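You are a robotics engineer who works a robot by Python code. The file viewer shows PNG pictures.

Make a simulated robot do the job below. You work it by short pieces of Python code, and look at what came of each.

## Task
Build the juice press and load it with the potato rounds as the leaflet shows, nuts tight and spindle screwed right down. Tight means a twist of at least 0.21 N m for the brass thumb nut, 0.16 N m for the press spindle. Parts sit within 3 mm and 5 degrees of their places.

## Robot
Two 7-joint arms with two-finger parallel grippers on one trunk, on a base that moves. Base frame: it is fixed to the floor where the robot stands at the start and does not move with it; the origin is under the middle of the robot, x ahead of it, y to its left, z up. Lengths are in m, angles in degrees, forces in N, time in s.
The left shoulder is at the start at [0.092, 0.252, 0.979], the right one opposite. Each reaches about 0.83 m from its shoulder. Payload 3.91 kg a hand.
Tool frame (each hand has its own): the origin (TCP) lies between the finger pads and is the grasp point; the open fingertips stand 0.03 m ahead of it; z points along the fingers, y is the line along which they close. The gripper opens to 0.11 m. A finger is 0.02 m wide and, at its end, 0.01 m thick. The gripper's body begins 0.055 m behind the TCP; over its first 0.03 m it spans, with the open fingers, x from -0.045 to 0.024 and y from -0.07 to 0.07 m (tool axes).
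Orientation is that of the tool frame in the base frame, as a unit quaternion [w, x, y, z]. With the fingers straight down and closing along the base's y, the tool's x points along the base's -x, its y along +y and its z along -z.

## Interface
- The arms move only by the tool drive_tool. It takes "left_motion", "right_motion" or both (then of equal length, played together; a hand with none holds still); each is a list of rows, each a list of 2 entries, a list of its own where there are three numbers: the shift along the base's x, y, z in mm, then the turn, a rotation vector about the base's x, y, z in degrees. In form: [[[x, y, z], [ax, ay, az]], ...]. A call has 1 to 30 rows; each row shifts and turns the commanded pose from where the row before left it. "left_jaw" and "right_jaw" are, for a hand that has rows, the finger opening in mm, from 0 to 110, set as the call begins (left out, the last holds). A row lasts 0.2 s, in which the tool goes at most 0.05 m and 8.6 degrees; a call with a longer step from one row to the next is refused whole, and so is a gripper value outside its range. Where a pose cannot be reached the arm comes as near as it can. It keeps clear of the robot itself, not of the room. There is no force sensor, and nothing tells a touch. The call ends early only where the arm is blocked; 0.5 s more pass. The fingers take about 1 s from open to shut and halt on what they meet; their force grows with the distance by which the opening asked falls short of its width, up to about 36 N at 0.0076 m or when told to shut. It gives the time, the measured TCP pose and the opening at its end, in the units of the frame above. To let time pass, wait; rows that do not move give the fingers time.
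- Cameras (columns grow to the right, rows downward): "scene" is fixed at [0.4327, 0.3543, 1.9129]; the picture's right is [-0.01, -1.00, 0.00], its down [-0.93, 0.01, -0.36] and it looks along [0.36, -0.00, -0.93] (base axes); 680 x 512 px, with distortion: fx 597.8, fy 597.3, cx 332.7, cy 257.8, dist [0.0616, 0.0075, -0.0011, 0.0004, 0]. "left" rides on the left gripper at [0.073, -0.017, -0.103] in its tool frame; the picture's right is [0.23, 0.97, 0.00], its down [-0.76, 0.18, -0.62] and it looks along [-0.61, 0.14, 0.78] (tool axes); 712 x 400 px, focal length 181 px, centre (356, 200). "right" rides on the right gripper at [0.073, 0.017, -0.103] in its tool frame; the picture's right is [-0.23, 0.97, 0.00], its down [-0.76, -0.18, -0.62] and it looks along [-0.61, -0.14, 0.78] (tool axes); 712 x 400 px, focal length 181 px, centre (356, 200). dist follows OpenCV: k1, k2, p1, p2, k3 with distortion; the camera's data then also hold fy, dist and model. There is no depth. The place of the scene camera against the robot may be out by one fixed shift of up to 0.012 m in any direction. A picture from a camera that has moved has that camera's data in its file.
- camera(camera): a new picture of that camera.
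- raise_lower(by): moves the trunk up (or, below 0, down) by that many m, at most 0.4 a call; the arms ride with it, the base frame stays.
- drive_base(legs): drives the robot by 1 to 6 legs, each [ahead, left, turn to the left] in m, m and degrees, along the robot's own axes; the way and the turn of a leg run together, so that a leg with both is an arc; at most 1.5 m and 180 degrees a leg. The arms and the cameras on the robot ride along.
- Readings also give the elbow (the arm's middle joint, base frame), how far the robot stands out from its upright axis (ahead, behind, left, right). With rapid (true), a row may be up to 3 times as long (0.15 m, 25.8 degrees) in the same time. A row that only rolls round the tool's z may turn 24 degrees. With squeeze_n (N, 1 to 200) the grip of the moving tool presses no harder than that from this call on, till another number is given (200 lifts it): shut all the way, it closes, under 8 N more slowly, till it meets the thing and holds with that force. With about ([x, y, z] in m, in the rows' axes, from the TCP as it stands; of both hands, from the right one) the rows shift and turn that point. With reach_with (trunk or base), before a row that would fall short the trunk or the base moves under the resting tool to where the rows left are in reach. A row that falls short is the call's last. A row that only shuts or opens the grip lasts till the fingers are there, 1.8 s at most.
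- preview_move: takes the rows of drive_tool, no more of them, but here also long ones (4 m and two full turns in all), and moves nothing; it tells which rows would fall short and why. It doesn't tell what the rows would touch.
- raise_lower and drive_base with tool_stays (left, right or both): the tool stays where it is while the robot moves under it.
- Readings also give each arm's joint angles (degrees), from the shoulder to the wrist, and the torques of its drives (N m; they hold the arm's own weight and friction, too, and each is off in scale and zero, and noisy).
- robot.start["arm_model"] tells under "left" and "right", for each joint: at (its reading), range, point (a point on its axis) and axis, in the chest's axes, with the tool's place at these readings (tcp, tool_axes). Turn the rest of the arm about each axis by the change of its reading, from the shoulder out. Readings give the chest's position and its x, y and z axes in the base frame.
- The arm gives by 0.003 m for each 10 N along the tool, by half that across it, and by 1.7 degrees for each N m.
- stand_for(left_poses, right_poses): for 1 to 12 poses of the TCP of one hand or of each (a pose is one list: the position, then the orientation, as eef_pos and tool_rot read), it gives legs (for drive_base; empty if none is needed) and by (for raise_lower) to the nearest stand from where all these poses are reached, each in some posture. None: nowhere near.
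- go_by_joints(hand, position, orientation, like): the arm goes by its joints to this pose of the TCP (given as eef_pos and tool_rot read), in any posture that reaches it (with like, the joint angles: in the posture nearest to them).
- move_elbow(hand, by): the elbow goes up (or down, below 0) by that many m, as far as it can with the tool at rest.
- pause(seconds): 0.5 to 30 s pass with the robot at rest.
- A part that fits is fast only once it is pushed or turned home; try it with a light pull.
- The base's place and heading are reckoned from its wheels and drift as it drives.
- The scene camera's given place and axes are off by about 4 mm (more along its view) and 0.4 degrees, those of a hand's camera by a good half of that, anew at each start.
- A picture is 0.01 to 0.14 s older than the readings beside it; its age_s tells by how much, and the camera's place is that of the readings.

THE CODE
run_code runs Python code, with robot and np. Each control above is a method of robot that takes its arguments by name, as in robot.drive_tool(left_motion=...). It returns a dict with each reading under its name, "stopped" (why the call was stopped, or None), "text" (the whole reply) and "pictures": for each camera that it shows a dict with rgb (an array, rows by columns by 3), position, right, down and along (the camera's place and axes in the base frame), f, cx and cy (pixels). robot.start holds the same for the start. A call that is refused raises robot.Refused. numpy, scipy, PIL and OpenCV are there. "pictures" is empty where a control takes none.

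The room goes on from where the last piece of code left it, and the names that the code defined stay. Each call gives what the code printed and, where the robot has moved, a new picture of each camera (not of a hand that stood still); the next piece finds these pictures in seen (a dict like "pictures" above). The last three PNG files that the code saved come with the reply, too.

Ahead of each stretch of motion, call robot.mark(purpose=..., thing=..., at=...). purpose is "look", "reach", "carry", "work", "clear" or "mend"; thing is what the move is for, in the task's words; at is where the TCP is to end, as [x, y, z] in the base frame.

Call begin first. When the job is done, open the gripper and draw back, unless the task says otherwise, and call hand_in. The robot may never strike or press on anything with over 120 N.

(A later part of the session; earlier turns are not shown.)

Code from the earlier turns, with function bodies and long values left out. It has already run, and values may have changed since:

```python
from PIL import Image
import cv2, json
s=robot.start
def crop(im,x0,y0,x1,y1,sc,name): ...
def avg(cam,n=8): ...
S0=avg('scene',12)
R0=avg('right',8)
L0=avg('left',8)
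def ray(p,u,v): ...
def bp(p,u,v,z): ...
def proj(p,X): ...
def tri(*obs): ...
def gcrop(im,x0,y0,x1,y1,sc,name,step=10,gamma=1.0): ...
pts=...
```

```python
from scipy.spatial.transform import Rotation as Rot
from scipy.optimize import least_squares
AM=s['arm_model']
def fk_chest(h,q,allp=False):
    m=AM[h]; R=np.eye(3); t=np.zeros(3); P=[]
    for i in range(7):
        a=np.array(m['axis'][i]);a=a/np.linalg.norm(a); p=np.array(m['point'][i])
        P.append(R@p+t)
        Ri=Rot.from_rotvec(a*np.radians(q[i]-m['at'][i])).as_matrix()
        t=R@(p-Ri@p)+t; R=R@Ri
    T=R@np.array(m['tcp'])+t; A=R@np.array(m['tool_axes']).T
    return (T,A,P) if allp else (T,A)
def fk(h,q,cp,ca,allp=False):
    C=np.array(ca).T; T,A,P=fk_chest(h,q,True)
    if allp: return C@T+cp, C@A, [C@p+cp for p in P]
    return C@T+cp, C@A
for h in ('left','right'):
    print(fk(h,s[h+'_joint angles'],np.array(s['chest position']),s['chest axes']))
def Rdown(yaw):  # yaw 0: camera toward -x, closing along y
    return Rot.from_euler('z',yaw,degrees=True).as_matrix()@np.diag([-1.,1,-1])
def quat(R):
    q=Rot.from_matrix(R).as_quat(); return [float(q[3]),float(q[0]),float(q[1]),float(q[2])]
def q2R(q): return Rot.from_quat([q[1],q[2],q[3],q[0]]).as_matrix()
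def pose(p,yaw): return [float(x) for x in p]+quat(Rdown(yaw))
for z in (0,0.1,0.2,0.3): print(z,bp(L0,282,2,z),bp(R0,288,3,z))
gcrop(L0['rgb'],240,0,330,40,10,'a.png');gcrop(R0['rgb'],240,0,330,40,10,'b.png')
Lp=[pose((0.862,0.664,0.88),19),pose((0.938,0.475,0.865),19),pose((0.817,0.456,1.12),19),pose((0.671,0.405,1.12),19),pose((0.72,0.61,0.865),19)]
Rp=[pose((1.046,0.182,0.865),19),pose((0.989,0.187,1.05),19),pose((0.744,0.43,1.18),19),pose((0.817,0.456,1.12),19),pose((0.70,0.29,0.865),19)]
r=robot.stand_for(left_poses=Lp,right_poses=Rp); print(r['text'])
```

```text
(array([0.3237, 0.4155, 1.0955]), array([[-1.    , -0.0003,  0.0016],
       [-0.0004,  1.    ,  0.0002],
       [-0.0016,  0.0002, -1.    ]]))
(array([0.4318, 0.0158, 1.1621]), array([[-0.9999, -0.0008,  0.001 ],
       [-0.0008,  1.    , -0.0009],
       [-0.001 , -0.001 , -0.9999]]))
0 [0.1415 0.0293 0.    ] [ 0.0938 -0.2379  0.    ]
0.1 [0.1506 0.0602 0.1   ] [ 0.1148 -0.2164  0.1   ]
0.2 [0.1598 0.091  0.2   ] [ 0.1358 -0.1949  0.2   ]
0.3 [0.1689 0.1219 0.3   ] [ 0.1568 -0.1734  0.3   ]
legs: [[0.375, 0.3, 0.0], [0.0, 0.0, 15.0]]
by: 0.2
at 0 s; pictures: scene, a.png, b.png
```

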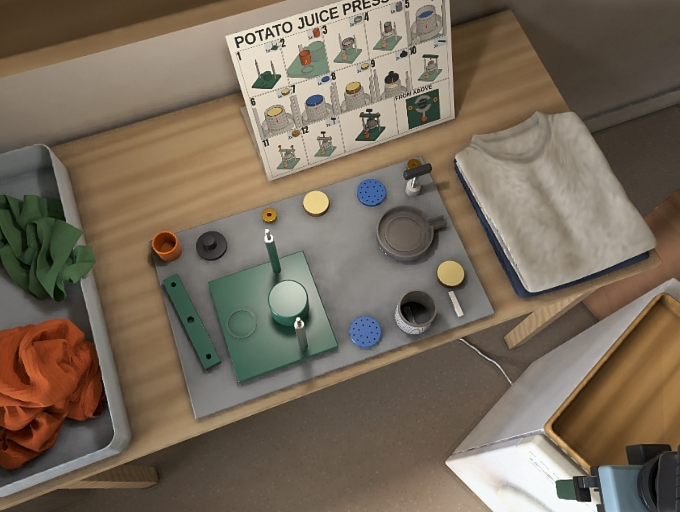

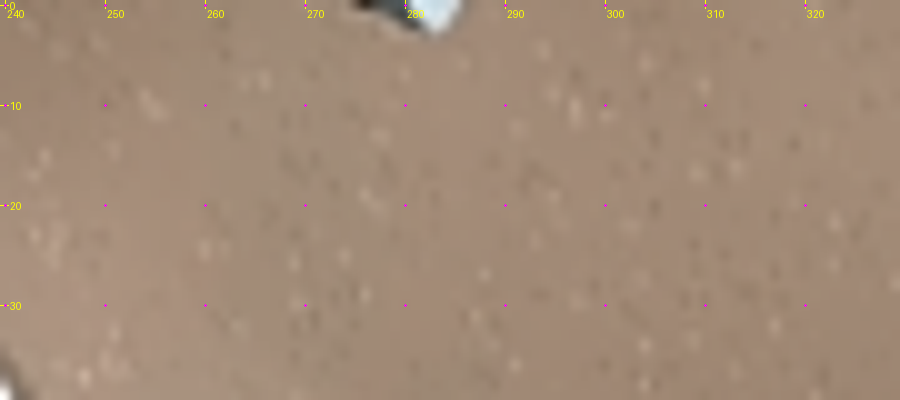

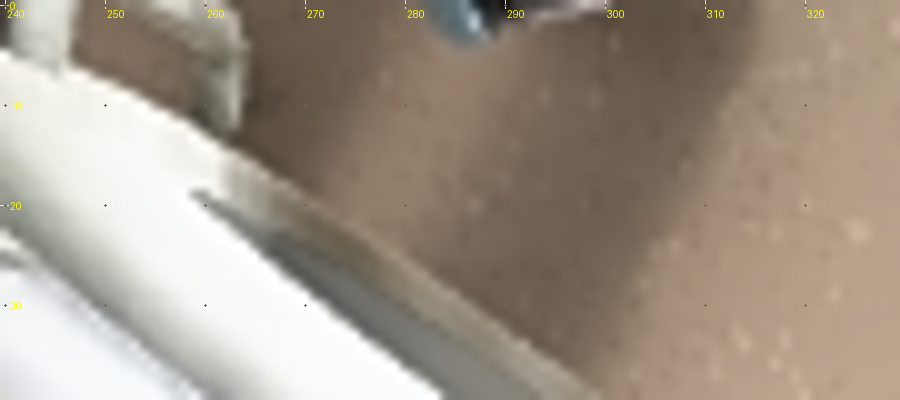

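```python
robot.mark(purpose='reach',thing='juice press parts',at=[0.75,0.45,1.36])
r=robot.raise_lower(by=0.2); print(r['text'])
```

```text
clock: 3.0
left_eef_pos: [0.3228, 0.4157, 1.2935]
left_tool_rot: [0.0, -0.001, 1.0, 0.0]
left_opening: 0.1099
left_joint angles: [31.9, 126.7, 19.3, 104.3, 134.2, -104.8, 23.8]
left_joint torques: [7.21, 13.08, 7.3, -7.1, 0.02, -0.03, 0.02]
left_elbow: [0.0487, 0.5134, 1.3855]
right_eef_pos: [0.4326, 0.0153, 1.3609]
right_tool_rot: [-0.001, 0.0, 1.0, -0.001]
right_opening: 0.1101
right_joint angles: [155.5, -0.6, -86.2, 54.4, -54.2, 115.5, -115.1]
right_joint torques: [18.12, 4.26, 5.03, -5.36, -0.04, 0.04, 0.01]
right_elbow: [0.2964, -0.2176, 1.4021]
trunk travel left (down, up): [-0.437, 0.077]
robot x, y, heading: [0.0021, -0.0003, 0.2]
stands out: [0.482, 0.28, 0.592, 0.307]
chest position: [0.034, -0.0, 1.1844]
chest axes: [[0.9227, -0.0001, -0.3855], [0.0, 1.0, -0.0002], [0.3855, 0.0001, 0.9227]]
at 3 s; pictures: scene, right, left
```

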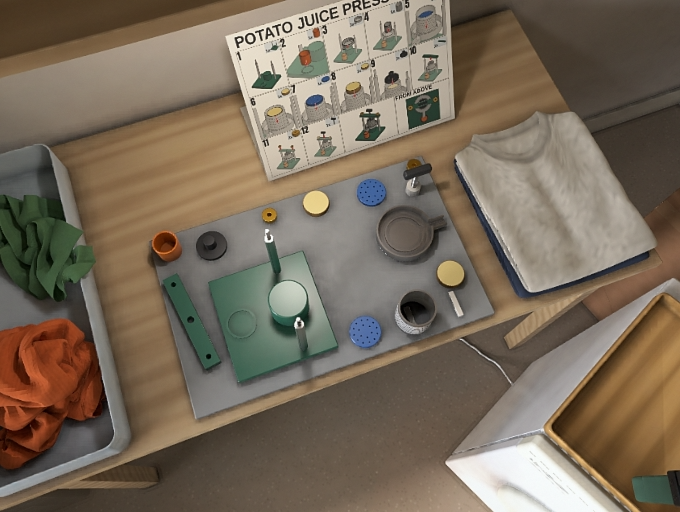

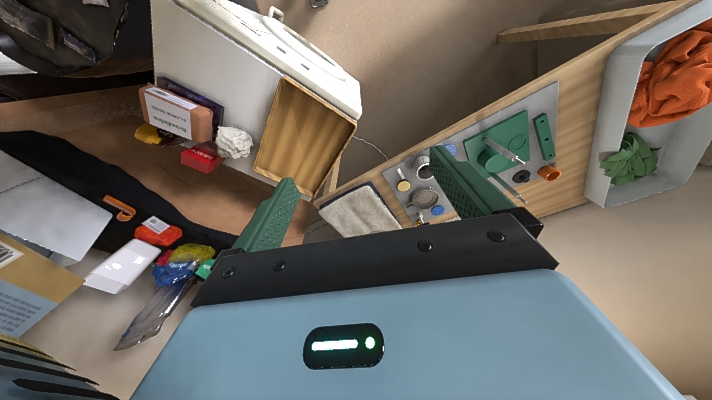

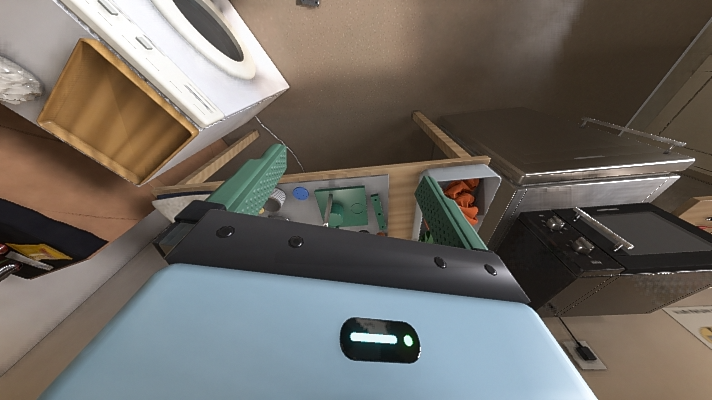

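```python
R1=avg('right',6); L1=avg('left',6); s1=r
gcrop(L1['rgb'],260,0,350,40,10,'a.png');gcrop(R1['rgb'],250,0,360,50,10,'b.png')
print(tri((L1,307,3),(R1,318,4)))
def ik(h,p,R,q0,cp,ca,w=1e-4,margin=3):
    rg=np.array(AM[h]['range'],float); lo=rg[:,0]+margin; hi=rg[:,1]-margin
    q0=np.clip(q0,lo+1e-3,hi-1e-3)
    def f(q):
        T,A=fk(h,q,cp,ca)
        return np.r_[T-p, 0.2*Rot.from_matrix(A@R.T).as_rotvec(), w*(q-q0)/10]
    o=least_squares(f,q0,bounds=(lo,hi),max_nfev=60)
    return o.x,np.linalg.norm(o.fun[:6])
def chest_at(x,y,hd):
    Rz=Rot.from_euler('z',hd,degrees=True).as_matrix()
    return np.array([x,y,0])+Rz@np.array([0.032,0,1.1844]), (Rz@np.array(s1['chest axes']).T).T
T_={'left':dict(cup=(0.862,0.664,0.88),nut1=(0.938,0.475,0.865),postF=(0.817,0.456,1.08),postN=(0.671,0.405,1.08),bar=(0.72,0.61,0.865),mid=(0.744,0.43,1.16)),
'right':dict(nut2=(1.046,0.182,0.865),spin=(0.989,0.187,1.05),mid=(0.744,0.43,1.16),postF=(0.817,0.456,1.08),postN=(0.671,0.405,1.08),disc2=(0.70,0.29,0.865))}
for st in [(0.36,0.30,19),(0.375,0.28,19),(0.39,0.28,19)]:
    cp,ca=chest_at(*st); print(st)
    for h in T_:
        for k,p in T_[h].items():
            q,e=ik(h,np.array(p),Rdown(19),np.array(s1[h+'_joint angles']),cp,ca)
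            T,A,P=fk(h,q,cp,ca,True)
            print(' ',h,k,np.round(q),round(e,4),'reach',round(np.linalg.norm(P[5]-P[1]),3),'elbow',P[3].round(2))
```

```text
(array([-0.0989, -0.2309, -1.34  ]), [0.065, 0.065])
(0.36, 0.3, 19)
  left cup [-63. 144.  67.  87.  94. -60.  50.] 0.0489 reach 0.506 elbow [0.54 0.81 1.19]
  left nut1 [-63. 144.  68. 102.  85. -43.  67.] 0.1793 reach 0.451 elbow [0.54 0.81 1.19]
  left postF [-56. 144.  90. 112.  99. -73.  76.] 0.1046 reach 0.41 elbow [0.54 0.81 1.23]
  left postN [-50. 144.  90. 131. 106. -72.  95.] 0.0851 reach 0.321 elbow [0.53 0.81 1.26]
  left bar [-60. 144.  58. 110.  86. -62.  73.] 0.0 reach 0.416 elbow [0.54 0.81 1.2 ]
  left mid [-42. 144.  90. 118. 114. -75.  83.] 0.0947 reach 0.384 elbow [0.51 0.8  1.3 ]
  right nut2 [ 111.   37. -111.   62.  -81.   70. -156.] 0.0 reach 0.579 elbow [0.82 0.   1.16]
  right spin [ 130.   46. -106.   84.  -78.   88. -143.] 0.0 reach 0.515 elbow [ 0.79 -0.05  1.24]
  right mid [142.  14. -94.  98. -61.  90. -97.] 0.0 reach 0.467 elbow [0.78 0.12 1.34]
  right postF [ 132.   11. -100.   86.  -70.   85. -107.] 0.0 reach 0.509 elbow [0.8  0.15 1.28]
  right postN [138.  14. -97. 117. -68.  79. -81.] 0.0 reach 0.385 elbow [0.79 0.12 1.32]
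  right disc2 [ 109.   34. -112.  131. -108.   74.  -80.] 0.0 reach 0.322 elbow [0.82 0.02 1.15]
(0.375, 0.28, 19)
  left cup [-63. 144.  66.  85.  95. -63.  48.] 0.0333 reach 0.512 elbow [0.55 0.79 1.19]
  left nut1 [-63. 144.  68. 101.  86. -45.  66.] 0.1602 reach 0.453 elbow [0.55 0.79 1.19]
  left postF [-55. 144.  90. 111. 100. -76.  76.] 0.0862 reach 0.411 elbow [0.55 0.79 1.24]
  left postN [-49. 144.  90. 132. 107. -75.  96.] 0.0676 reach 0.316 elbow [0.54 0.79 1.27]
  left bar [-52. 144.  48. 113.  89. -55.  72.] 0.0 reach 0.405 elbow [0.55 0.79 1.23]
  left mid [-41. 144.  90. 117. 115. -79.  82.] 0.0766 reach 0.384 elbow [0.53 0.78 1.3 ]
  right nut2 [ 111.   36. -111.   66.  -82.   69. -151.] 0.0 reach 0.568 elbow [ 0.83 -0.01  1.16]
  right spin [ 130.   45. -105.   87.  -78.   88. -139.] 0.0 reach 0.505 elbow [ 0.81 -0.06  1.25]
  right mid [142.  10. -94.  96. -61.  89. -96.] 0.0 reach 0.475 elbow [0.79 0.12 1.34]
  right postF [ 133.    7. -100.   85.  -70.   85. -106.] 0.0 reach 0.514 elbow [0.81 0.15 1.29]
  right postN [139.  10. -96. 115. -67.  78. -79.] 0.0 reach 0.396 elbow [0.8  0.13 1.32]
  right disc2 [ 109.   29. -111.  130. -108.   75.  -76.] 0.0 reach 0.327 elbow [0.84 0.03 1.14]
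(0.39, 0.28, 19)
  left cup [-63. 144.  66.  86.  95. -64.  49.] 0.0235 reach 0.508 elbow [0.57 0.79 1.19]
  left nut1 [-63. 144.  68. 102.  86. -46.  67.] 0.1512 reach 0.449 elbow [0.57 0.79 1.19]
  left postF [-55. 144.  90. 113. 101. -77.  77.] 0.0795 reach 0.404 elbow [0.56 0.79 1.24]
  left postN [-48. 144.  90. 134. 108. -75.  98.] 0.0642 reach 0.307 elbow [0.56 0.79 1.27]
  left bar [-49. 144.  44. 116.  89. -52.  74.] 0.0 reach 0.391 elbow [0.56 0.79 1.24]
  left mid [-40. 144.  90. 119. 116. -79.  84.] 0.071 reach 0.377 elbow [0.54 0.78 1.31]
  right nut2 [ 112.   38. -112.   72.  -83.   69. -148.] 0.0 reach 0.554 elbow [ 0.84 -0.02  1.16]
  right spin [ 131.   46. -105.   91.  -78.   88. -137.] 0.0 reach 0.491 elbow [ 0.82 -0.07  1.25]
  right mid [143.  10. -93.  97. -60.  88. -94.] 0.0 reach 0.468 elbow [0.8  0.13 1.34]
  right postF [ 133.    7. -100.   87.  -69.   84. -103.] 0.0 reach 0.505 elbow [0.82 0.15 1.29]
  right postN [140.   9. -96. 116. -66.  77. -77.] 0.0 reach 0.39 elbow [0.81 0.13 1.32]
  right disc2 [ 108.   28. -111.  132. -109.   76.  -73.] 0.0 reach 0.318 elbow [0.85 0.03 1.14]
at 3 s; pictures: a.png, b.png
```

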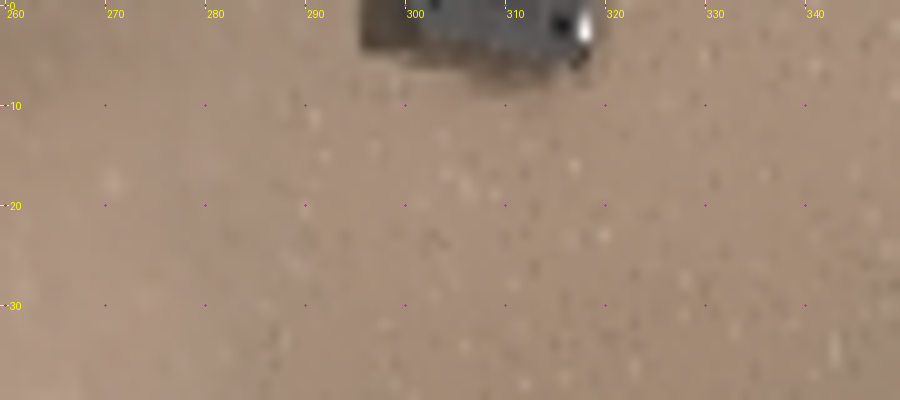

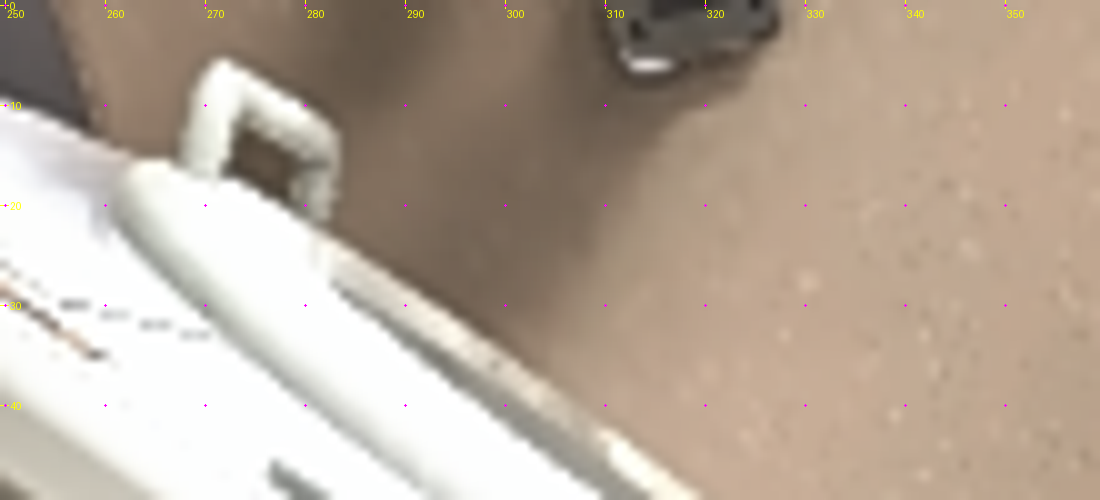

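```python
robot.mark(purpose='reach',thing='juice press parts',at=[0.76,0.455,1.36])
r=robot.drive_base(legs=[[0.12,0.16,0],[0.259,0.099,19.0]]); print(r['text'])
```

```text
clock: 7.0
left_eef_pos: [0.5295, 0.8007, 1.2941]
left_tool_rot: [0.0, -0.169, 0.986, 0.0]
left_opening: 0.1099
left_joint angles: [31.9, 126.9, 19.4, 104.0, 134.2, -104.9, 23.7]
left_joint torques: [6.66, 12.25, 7.12, -6.91, 0.03, -0.04, 0.0]
left_elbow: [0.2344, 0.7989, 1.3829]
right_eef_pos: [0.7648, 0.4588, 1.3632]
right_tool_rot: [-0.001, -0.168, 0.986, 0.0]
right_opening: 0.1101
right_joint angles: [155.6, -0.6, -86.2, 54.4, -54.2, 115.5, -115.1]
right_joint torques: [17.82, 4.23, 4.94, -5.41, -0.04, 0.07, -0.04]
right_elbow: [0.7117, 0.1911, 1.4016]
trunk travel left (down, up): [-0.436, 0.078]
robot x, y, heading: [0.3626, 0.3003, 19.4]
stands out: [0.482, 0.28, 0.592, 0.307]
chest position: [0.395, 0.3125, 1.1834]
chest axes: [[0.8704, 0.3059, -0.3859], [-0.3317, 0.9434, -0.0004], [0.364, 0.1283, 0.9225]]
at 7 s; pictures: scene, right, left
```

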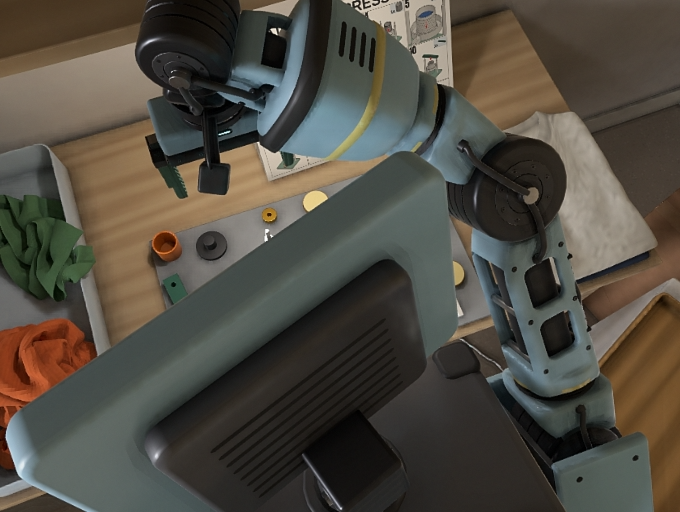

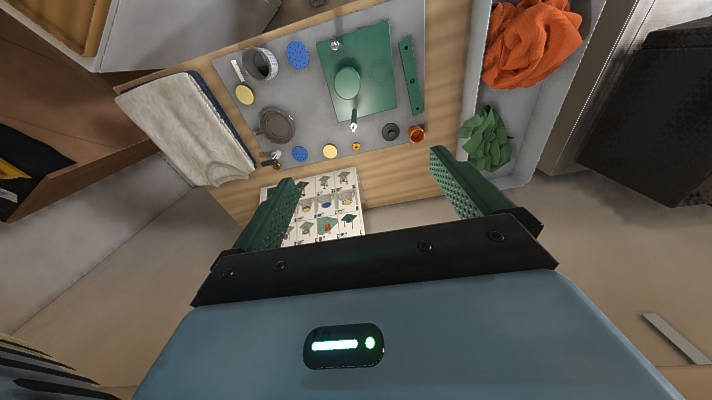

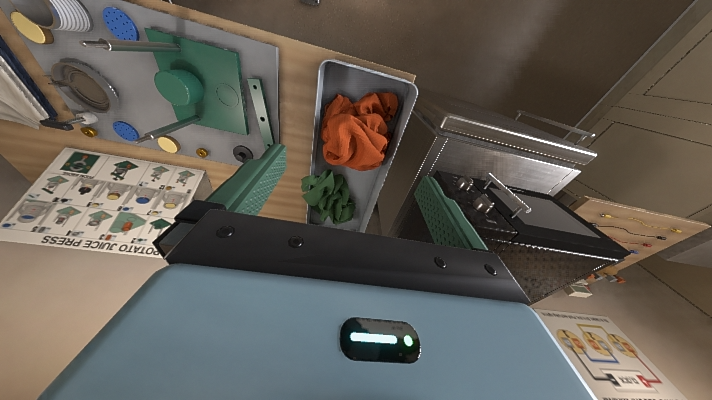

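```python
s2=r
R2=avg('right',10); L2=avg('left',10); S2=avg('scene',4)
gcrop(R2['rgb'],205,0,435,180,7,'a.png');gcrop(L2['rgb'],0,0,290,180,6,'b.png'); gcrop(S2['rgb'],120,0,330,220,5,'c.png')
```

```text
at 7 s; pictures: a.png, b.png, c.png
```

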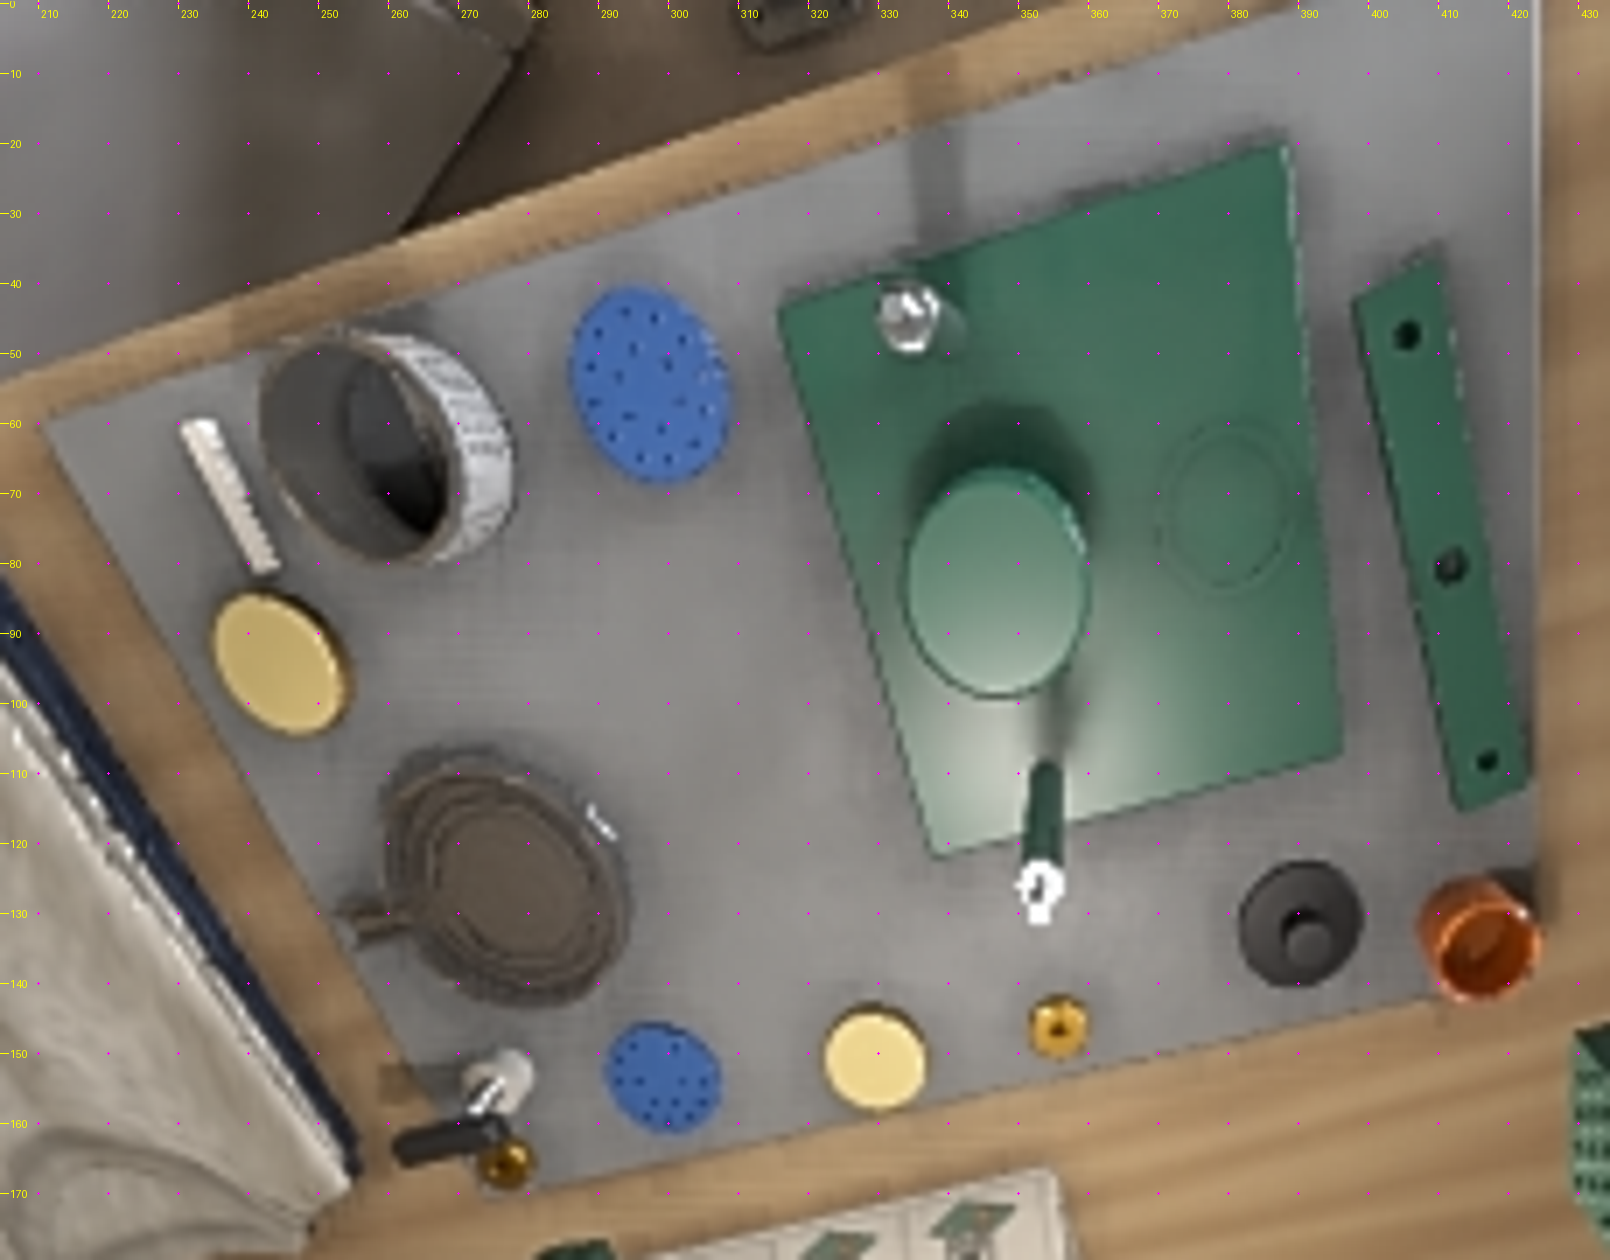

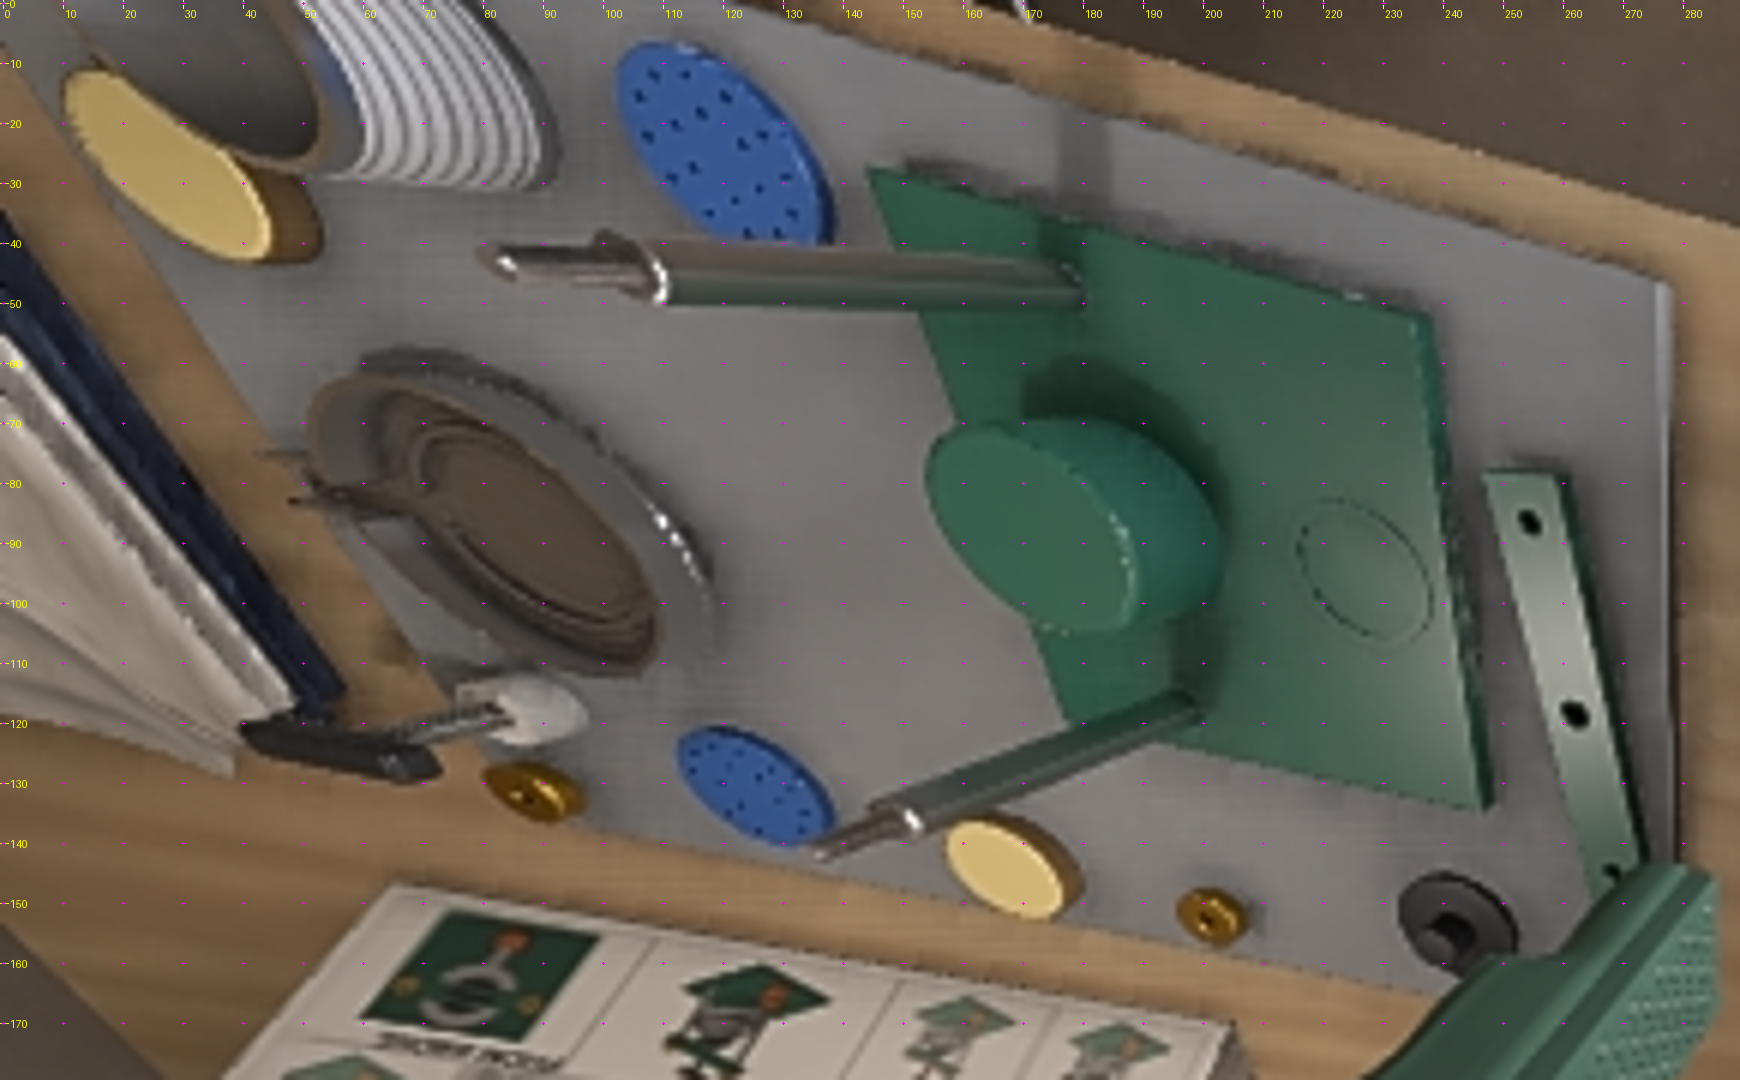

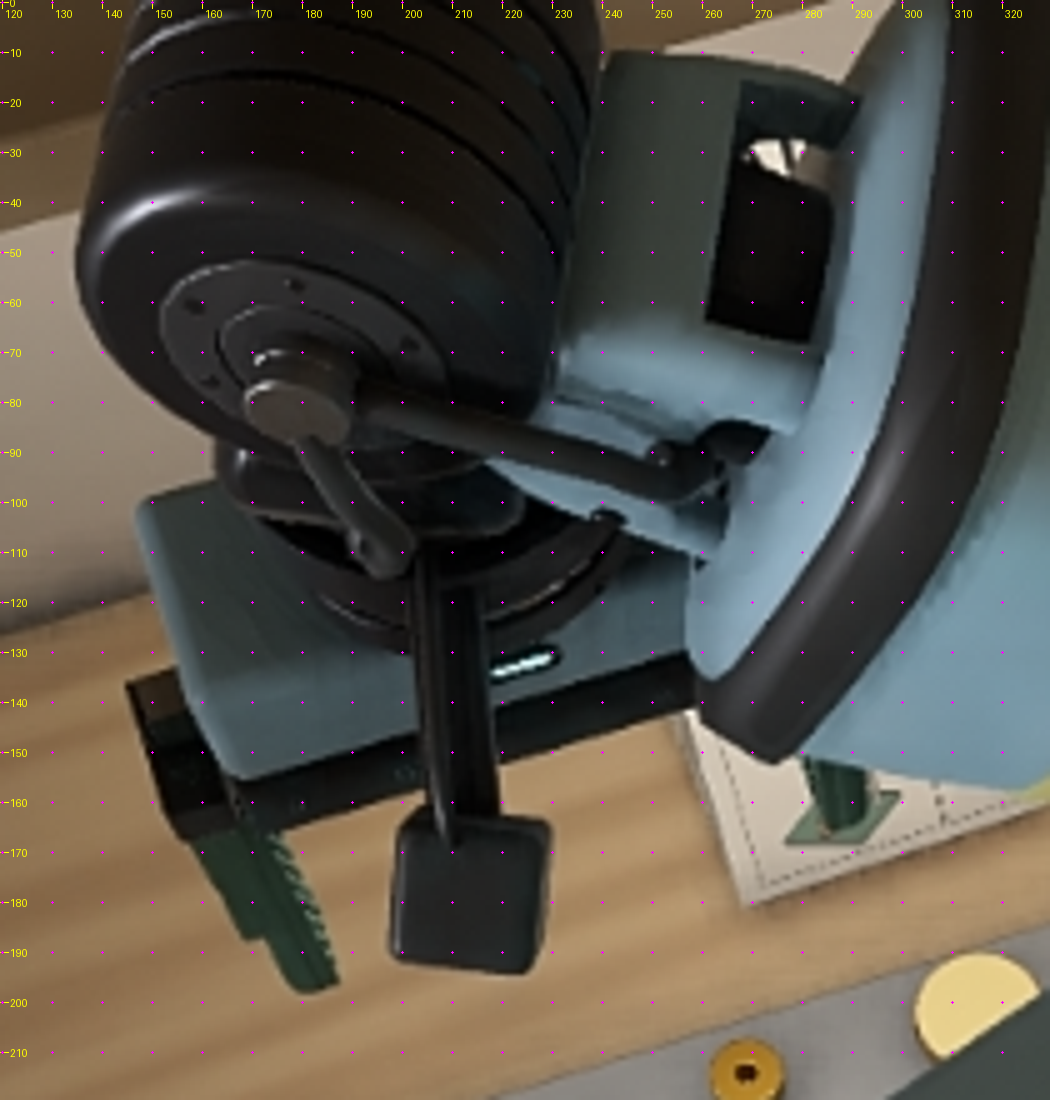

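```python
V={'S0':('scene',S0,1),'R0':('right',R0,1),'R1':('right',R1,1),'R2':('right',R2,0),'L2':('left',L2,0)}
OBS=[]
def ob(v,d,sg=0.5):
    for k,uv in d.items(): OBS.append((v,k,uv[0],uv[1],uv[2] if len(uv)>2 else sg))
ob('S0',{k:a for k,(a,b) in pts.items()}); ob('R0',{k:b for k,(a,b) in pts.items() if k not in('ped top','basket')})
ob('S0',{'plate FR':(302,250.3),'nut1':(268.7,214.2),'pot1':(315.8,202.0),'disc1':(371.3,191.8),'disc2':(365,331.3),'nut2':(413.4,164.6),'mat FR':(421.3,156.3),'handle':(417.3,171.0,1)})
ob('R2',{'plate NL':(388.3,20.3),'plate NR':(315.7,44.2),'plate FR':(338,122.2),'plate FL':(396.2,107),'hole1':(405.6,47.3),'holeM':(411.7,80.3),'hole2':(417,108.3),'ring':(380.2,72.5),'ped top':(346.9,83.5),
 'postN sh':(334.5,45.2),'postF sh':(353.1,126),'postF top':(352.9,129.8),'cup top':(416.6,135.2),'knob top':(391.2,134.5),'potato':(244.3,94.3),'basket':(255.5,63.7),'nut1':(355.8,146.4),'pot1':(329.6,151),'disc1':(299.3,153.5),'disc2':(297.3,54.7),'nut2':(276.7,166.2),'mat NR':(209.6,59.8),'handle':(268.5,162.3,1)})
ob('L2',{'plate NL':(235.7,52.5),'plate NR':(143.8,27.5),'plate FL':(246.3,134.5),'hole1':(254.4,86.3),'holeM':(262,118.5),'hole2':(268.1,144.8),'ring':(227,94.6),'ped top':(171,87.5),
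 'postN sh':(104.5,43.8),'postN top':(82.3,42.7),'postF sh':(148.7,135.7),'postF top':(136,141.6),'potato':(27.3,27,1),'nut1':(200.7,152.5),'pot1':(166.8,144.5),'disc1':(124.8,130.8),'disc2':(119.3,24.5,1),'nut2':(87.5,132.2),'mat NL':(275.8,46.5),'handle':(56,124.7,1.5)})
def corr(p,c6,drift=None):
    p=dict(p); M=np.array([p['right'],p['down'],p['along']],float).T
    U,_,Wt=np.linalg.svd(M); M=U@Wt
    pos=np.array(p['position'],float)+M@c6[3:6]; M=M@Rot.from_rotvec(c6[:3]).as_matrix()
    if drift is not None:
        Rz=Rot.from_rotvec([0,0,drift[2]]).as_matrix(); c0=np.array([0.36,0.3,0])
        pos=Rz@(pos-c0)+c0+[drift[0],drift[1],0]; M=Rz@M
    p['position']=pos;p['right'],p['down'],p['along']=M.T
    return p
CAL={'scene':np.zeros(6),'left':np.zeros(6),'right':np.zeros(6),'drift':np.zeros(3)}
PT={}
def view(v,C=None):
    C=C or CAL; c,p,old=V[v]; return corr(p,C[c],C['drift'] if old else None)
def ba():
    names=sorted({o[1] for o in OBS if sum(x[1]==o[1] for x in OBS)>1})
    for n in names:
        if n not in PT: PT[n]=tri(*[(view(o[0]),o[2],o[3]) for o in OBS if o[1]==n])[0]
    x0=np.r_[CAL['scene'],CAL['left'],CAL['right'],CAL['drift'],np.concatenate([PT[n] for n in names])]
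    sg=np.r_[[.006]*3,[.008]*3,[.004]*3,[.002]*3,[.004]*3,[.002]*3,.008,.008,.01]
    O=[o for o in OBS if o[1] in names]
    def un(x): return {'scene':x[:6],'left':x[6:12],'right':x[12:18],'drift':x[18:21]}
    def f(x):
        C=un(x); vs={v:view(v,C) for v in V}; X=x[21:].reshape(-1,3)
        return np.r_[np.concatenate([(proj(vs[o[0]],X[names.index(o[1])])-o[2:4])/o[4] for o in O]),x[:21]/sg]
    o=least_squares(f,x0,loss='soft_l1',x_scale=0.002); CAL.update(un(o.x))
    cov=np.linalg.inv(o.jac.T@o.jac); sd=np.sqrt(np.diag(cov))
    for i,n in enumerate(names): PT[n]=o.x[21+3*i:24+3*i]; print(n,PT[n],sd[21+3*i:24+3*i])
    print(CAL); res=o.fun[:-21].reshape(-1,2); print('rms',res.std())
    for ob_,e in zip(O,res):
        if np.linalg.norm(e)>1.5: print('big',ob_,e)
ba()
```

```text
basket [0.7319 0.2025 0.8999] [0.0028 0.004  0.0059]
cup top [0.8663 0.6647 0.8824] [0.0033 0.0024 0.0049]
disc1 [0.9905 0.2728 0.8414] [0.0042 0.0039 0.0057]
disc2 [0.7044 0.2926 0.842 ] [0.0027 0.0034 0.0052]
handle [0.9976 0.1898 0.9131] [0.0048 0.0047 0.0062]
hole1 [0.6592 0.575  0.8511] [0.0024 0.0022 0.0046]
hole2 [0.7951 0.6494 0.8513] [0.0029 0.0022 0.0048]
holeM [0.7275 0.6124 0.8512] [0.0027 0.0022 0.0047]
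knob top [0.8767 0.5855 0.8683] [0.0033 0.0024 0.0049]
mat NL [0.5548 0.5924 0.8349] [0.0024 0.0022 0.0046]
mat NR [0.7418 0.0507 0.8324] [0.0031 0.005  0.0058]
nut1 [0.9372 0.4756 0.8514] [0.0038 0.0027 0.0055]
nut2 [1.0473 0.1865 0.8495] [0.0047 0.0045 0.0059]
ped top [0.7486 0.4315 0.9058] [0.0026 0.0027 0.0044]
plate FL [0.7994 0.585  0.8501] [0.0029 0.0023 0.0048]
plate FR [0.8637 0.4098 0.8457] [0.0054 0.003  0.0131]
plate NL [0.6148 0.52   0.849 ] [0.0024 0.0024 0.0045]
plate NR [0.6772 0.3436 0.8487] [0.0025 0.0031 0.0046]
postF sh [0.823  0.4576 1.0044] [0.0027 0.0025 0.0035]
postF top [0.8236 0.4581 1.0348] [0.0026 0.0024 0.0033]
postN sh [0.6776 0.4059 1.0047] [0.0022 0.0026 0.0032]
postN top [0.677  0.4059 1.0356] [0.0021 0.0026 0.003 ]
pot1 [0.9648 0.3839 0.8495] [0.0039 0.0032 0.0055]
potato [0.8147 0.1287 0.8489] [0.0032 0.0044 0.0051]
ring [0.7182 0.5188 0.8511] [0.0026 0.0024 0.0046]
{'scene': array([-0.0033,  0.0029, -0.0008, -0.0015, -0.0026, -0.0029]), 'left': array([-0.001 ,  0.0037, -0.0003, -0.    ,  0.0008,  0.0007]), 'right': array([-0.0014, -0.001 ,  0.0001, -0.0004, -0.001 , -0.0005]), 'drift': array([0.0077, 0.0007, 0.0046])}
rms 0.3997461702688106
big ('R2', 'mat NR', 209.6, 59.8, 0.5) [ 1.5029 -0.14  ]
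at 7 s; pictures: none, as the robot has not moved
```

```python
from scipy.ndimage import map_coordinates, gaussian_filter
from PIL import ImageDraw
def circ(c,r,a=None,n=72):
    a=np.radians(np.linspace(0,360,n,endpoint=False) if a is None else a)
    return np.array(c)[None,:]+r*np.stack([np.cos(a),np.sin(a),0*a],-1)
def edges(p,uv,nrm,rng=2.0,sign=0,ch=None):
    im=p['rgb'].astype(float); t=np.arange(-rng-.5,rng+.51,0.1)
    P=uv[:,None,:]+t[None,:,None]*nrm[:,None,:]
    I=np.stack([map_coordinates(im[...,k],[P[...,1],P[...,0]],order=3,mode='nearest') for k in range(3)],-1)
    G=(I[:,10:]-I[:,:-10]); tt=t[5:-5]
    if ch is not None: g=G@np.array(ch,float)*(sign or 1); g=g if sign else abs(g)
    else: g=np.linalg.norm(G,axis=-1) if not sign else sign*G.sum(-1)/1.73
    k=g.argmax(1); ok=(k>0)&(k<len(tt)-1)&(uv[:,0]>2)&(uv[:,1]>2)&(uv[:,0]<im.shape[1]-3)&(uv[:,1]<im.shape[0]-3)
    return uv+tt[k][:,None]*nrm, g.max(1)*ok
def fitcirc(views,c,r,fix=(),rng=2.0,sign=0,ch=None,it=3,thr=6,verbose=True):
    # views: list of p or (p,angles)
    x=np.r_[c,r].astype(float); fr=[i for i in range(4) if 'xyzr'[i] not in fix]
    vs=[v if isinstance(v,tuple) else (v,np.arange(0,360,5.)) for v in views]
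    for k in range(it):
        D=[]
        for p,a in vs:
            a=np.array(a,float); uv=proj(p,circ(x[:3],x[3],a)); tg=proj(p,circ(x[:3],x[3],a+.5))-uv
            n=np.stack([tg[:,1],-tg[:,0]],-1); n/=np.linalg.norm(n,axis=1)[:,None]
            n*=np.sign(((uv-proj(p,x[:3]))*n).sum(1))[:,None]
            e,g=edges(p,uv,n,rng if k==0 else max(rng/(k+1),1.0),sign,ch); m=g>thr
            if m.sum()>1: D.append((p,a[m],e[m],n[m]))
        def f(y):
            z=x.copy(); z[fr]=y
            return np.concatenate([((proj(p,circ(z[:3],z[3],a))-e)*n).sum(1) for p,a,e,n in D])
        o=least_squares(f,x[fr],loss='cauchy',f_scale=0.3,x_scale=0.001); x[fr]=o.x
    if verbose: print(x,'n',len(o.fun),'med res',np.median(abs(o.fun)).round(2))
    return x
def overlay(p,curves,box=None,sc=4,name='a.png',gamma=1.0,rot=False):
    im=p['rgb']
    if box is None:
        a=np.vstack([np.atleast_2d(proj(p,c)) for c in curves]); box=[int(a[:,0].min()-15),int(a[:,1].min()-15),int(a[:,0].max()+15),int(a[:,1].max()+15)]
    x0,y0,x1,y1=max(box[0],0),max(box[1],0),min(box[2],im.shape[1]),min(box[3],im.shape[0])
    if sc is None: sc=max(1,min(14,int(1300/max(x1-x0,y1-y0))))
    I=gcrop(im,x0,y0,x1,y1,sc,name,step=10 if sc>3 else 50,gamma=gamma); D=ImageDraw.Draw(I)
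    cols=[(255,0,0),(0,255,255),(0,255,0),(255,255,0),(255,128,255)]
    for i,c in enumerate(curves):
        for u,v in np.atleast_2d(proj(p,c)):
            X=(u-x0+.5)*sc;Y=(v-y0+.5)*sc; D.ellipse([X-1,Y-1,X+1,Y+1],fill=cols[i%5])
    I.save(name)
s0=view('S0'); r2=view('R2'); l2=view('L2')
C={}
for k,r_ in [('basket',.033),('cup top',.021),('disc1',.029),('disc2',.029),('pot1',.025),('potato',.025),('nut1',.014),('ped top',.034),('knob top',.011),('ring',.026),('hole1',.0045),('holeM',.006)]:
    print(k,end=' '); C[k]=fitcirc([s0],PT[k],r_,fix='z')
print('pplate',end=' ');C['pplate']=fitcirc([s0],[*PT['knob top'][:2],0.844],.029,fix='z')
print('tray',end=' ');C['tray']=fitcirc([s0],bp(s0,405,231.3,0.868),.052,fix='z')
overlay(s0,[circ(c[:3],c[3]) for c in C.values()],box=[140,140,480,380],sc=5)
overlay(l2,[circ(c[:3],c[3]) for c in C.values()],box=[0,0,290,180],sc=6,name='b.png')
overlay(r2,[circ(c[:3],c[3]) for c in C.values()],box=[205,0,435,180],sc=7,name='c.png')
```

```text
basket [0.7308 0.2044 0.8999 0.0333] n 64 med res 0.16
cup top [0.8668 0.6641 0.8824 0.0203] n 72 med res 0.1
disc1 [0.9918 0.2738 0.8414 0.0291] n 70 med res 0.2
disc2 [0.7047 0.2931 0.842  0.0282] n 70 med res 0.21
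pot1 [0.9651 0.3843 0.8495 0.0251] n 72 med res 0.1
potato [0.8151 0.1292 0.8489 0.0251] n 72 med res 0.1
nut1 [0.938  0.4759 0.8514 0.0147] n 72 med res 0.15
ped top [0.7492 0.4315 0.9058 0.033 ] n 72 med res 0.1
knob top [0.8764 0.5863 0.8683 0.0104] n 72 med res 0.1
ring [0.718  0.5186 0.8511 0.0259] n 64 med res 0.19
hole1 [0.659  0.5749 0.8511 0.0046] n 72 med res 0.01
holeM [0.7268 0.6122 0.8512 0.0063] n 72 med res 0.1
pplate [0.8754 0.5853 0.844  0.0305] n 72 med res 0.2
tray [0.8935 0.2126 0.868  0.0529] n 68 med res 0.19
at 7 s; pictures: a.png, b.png, c.png
```

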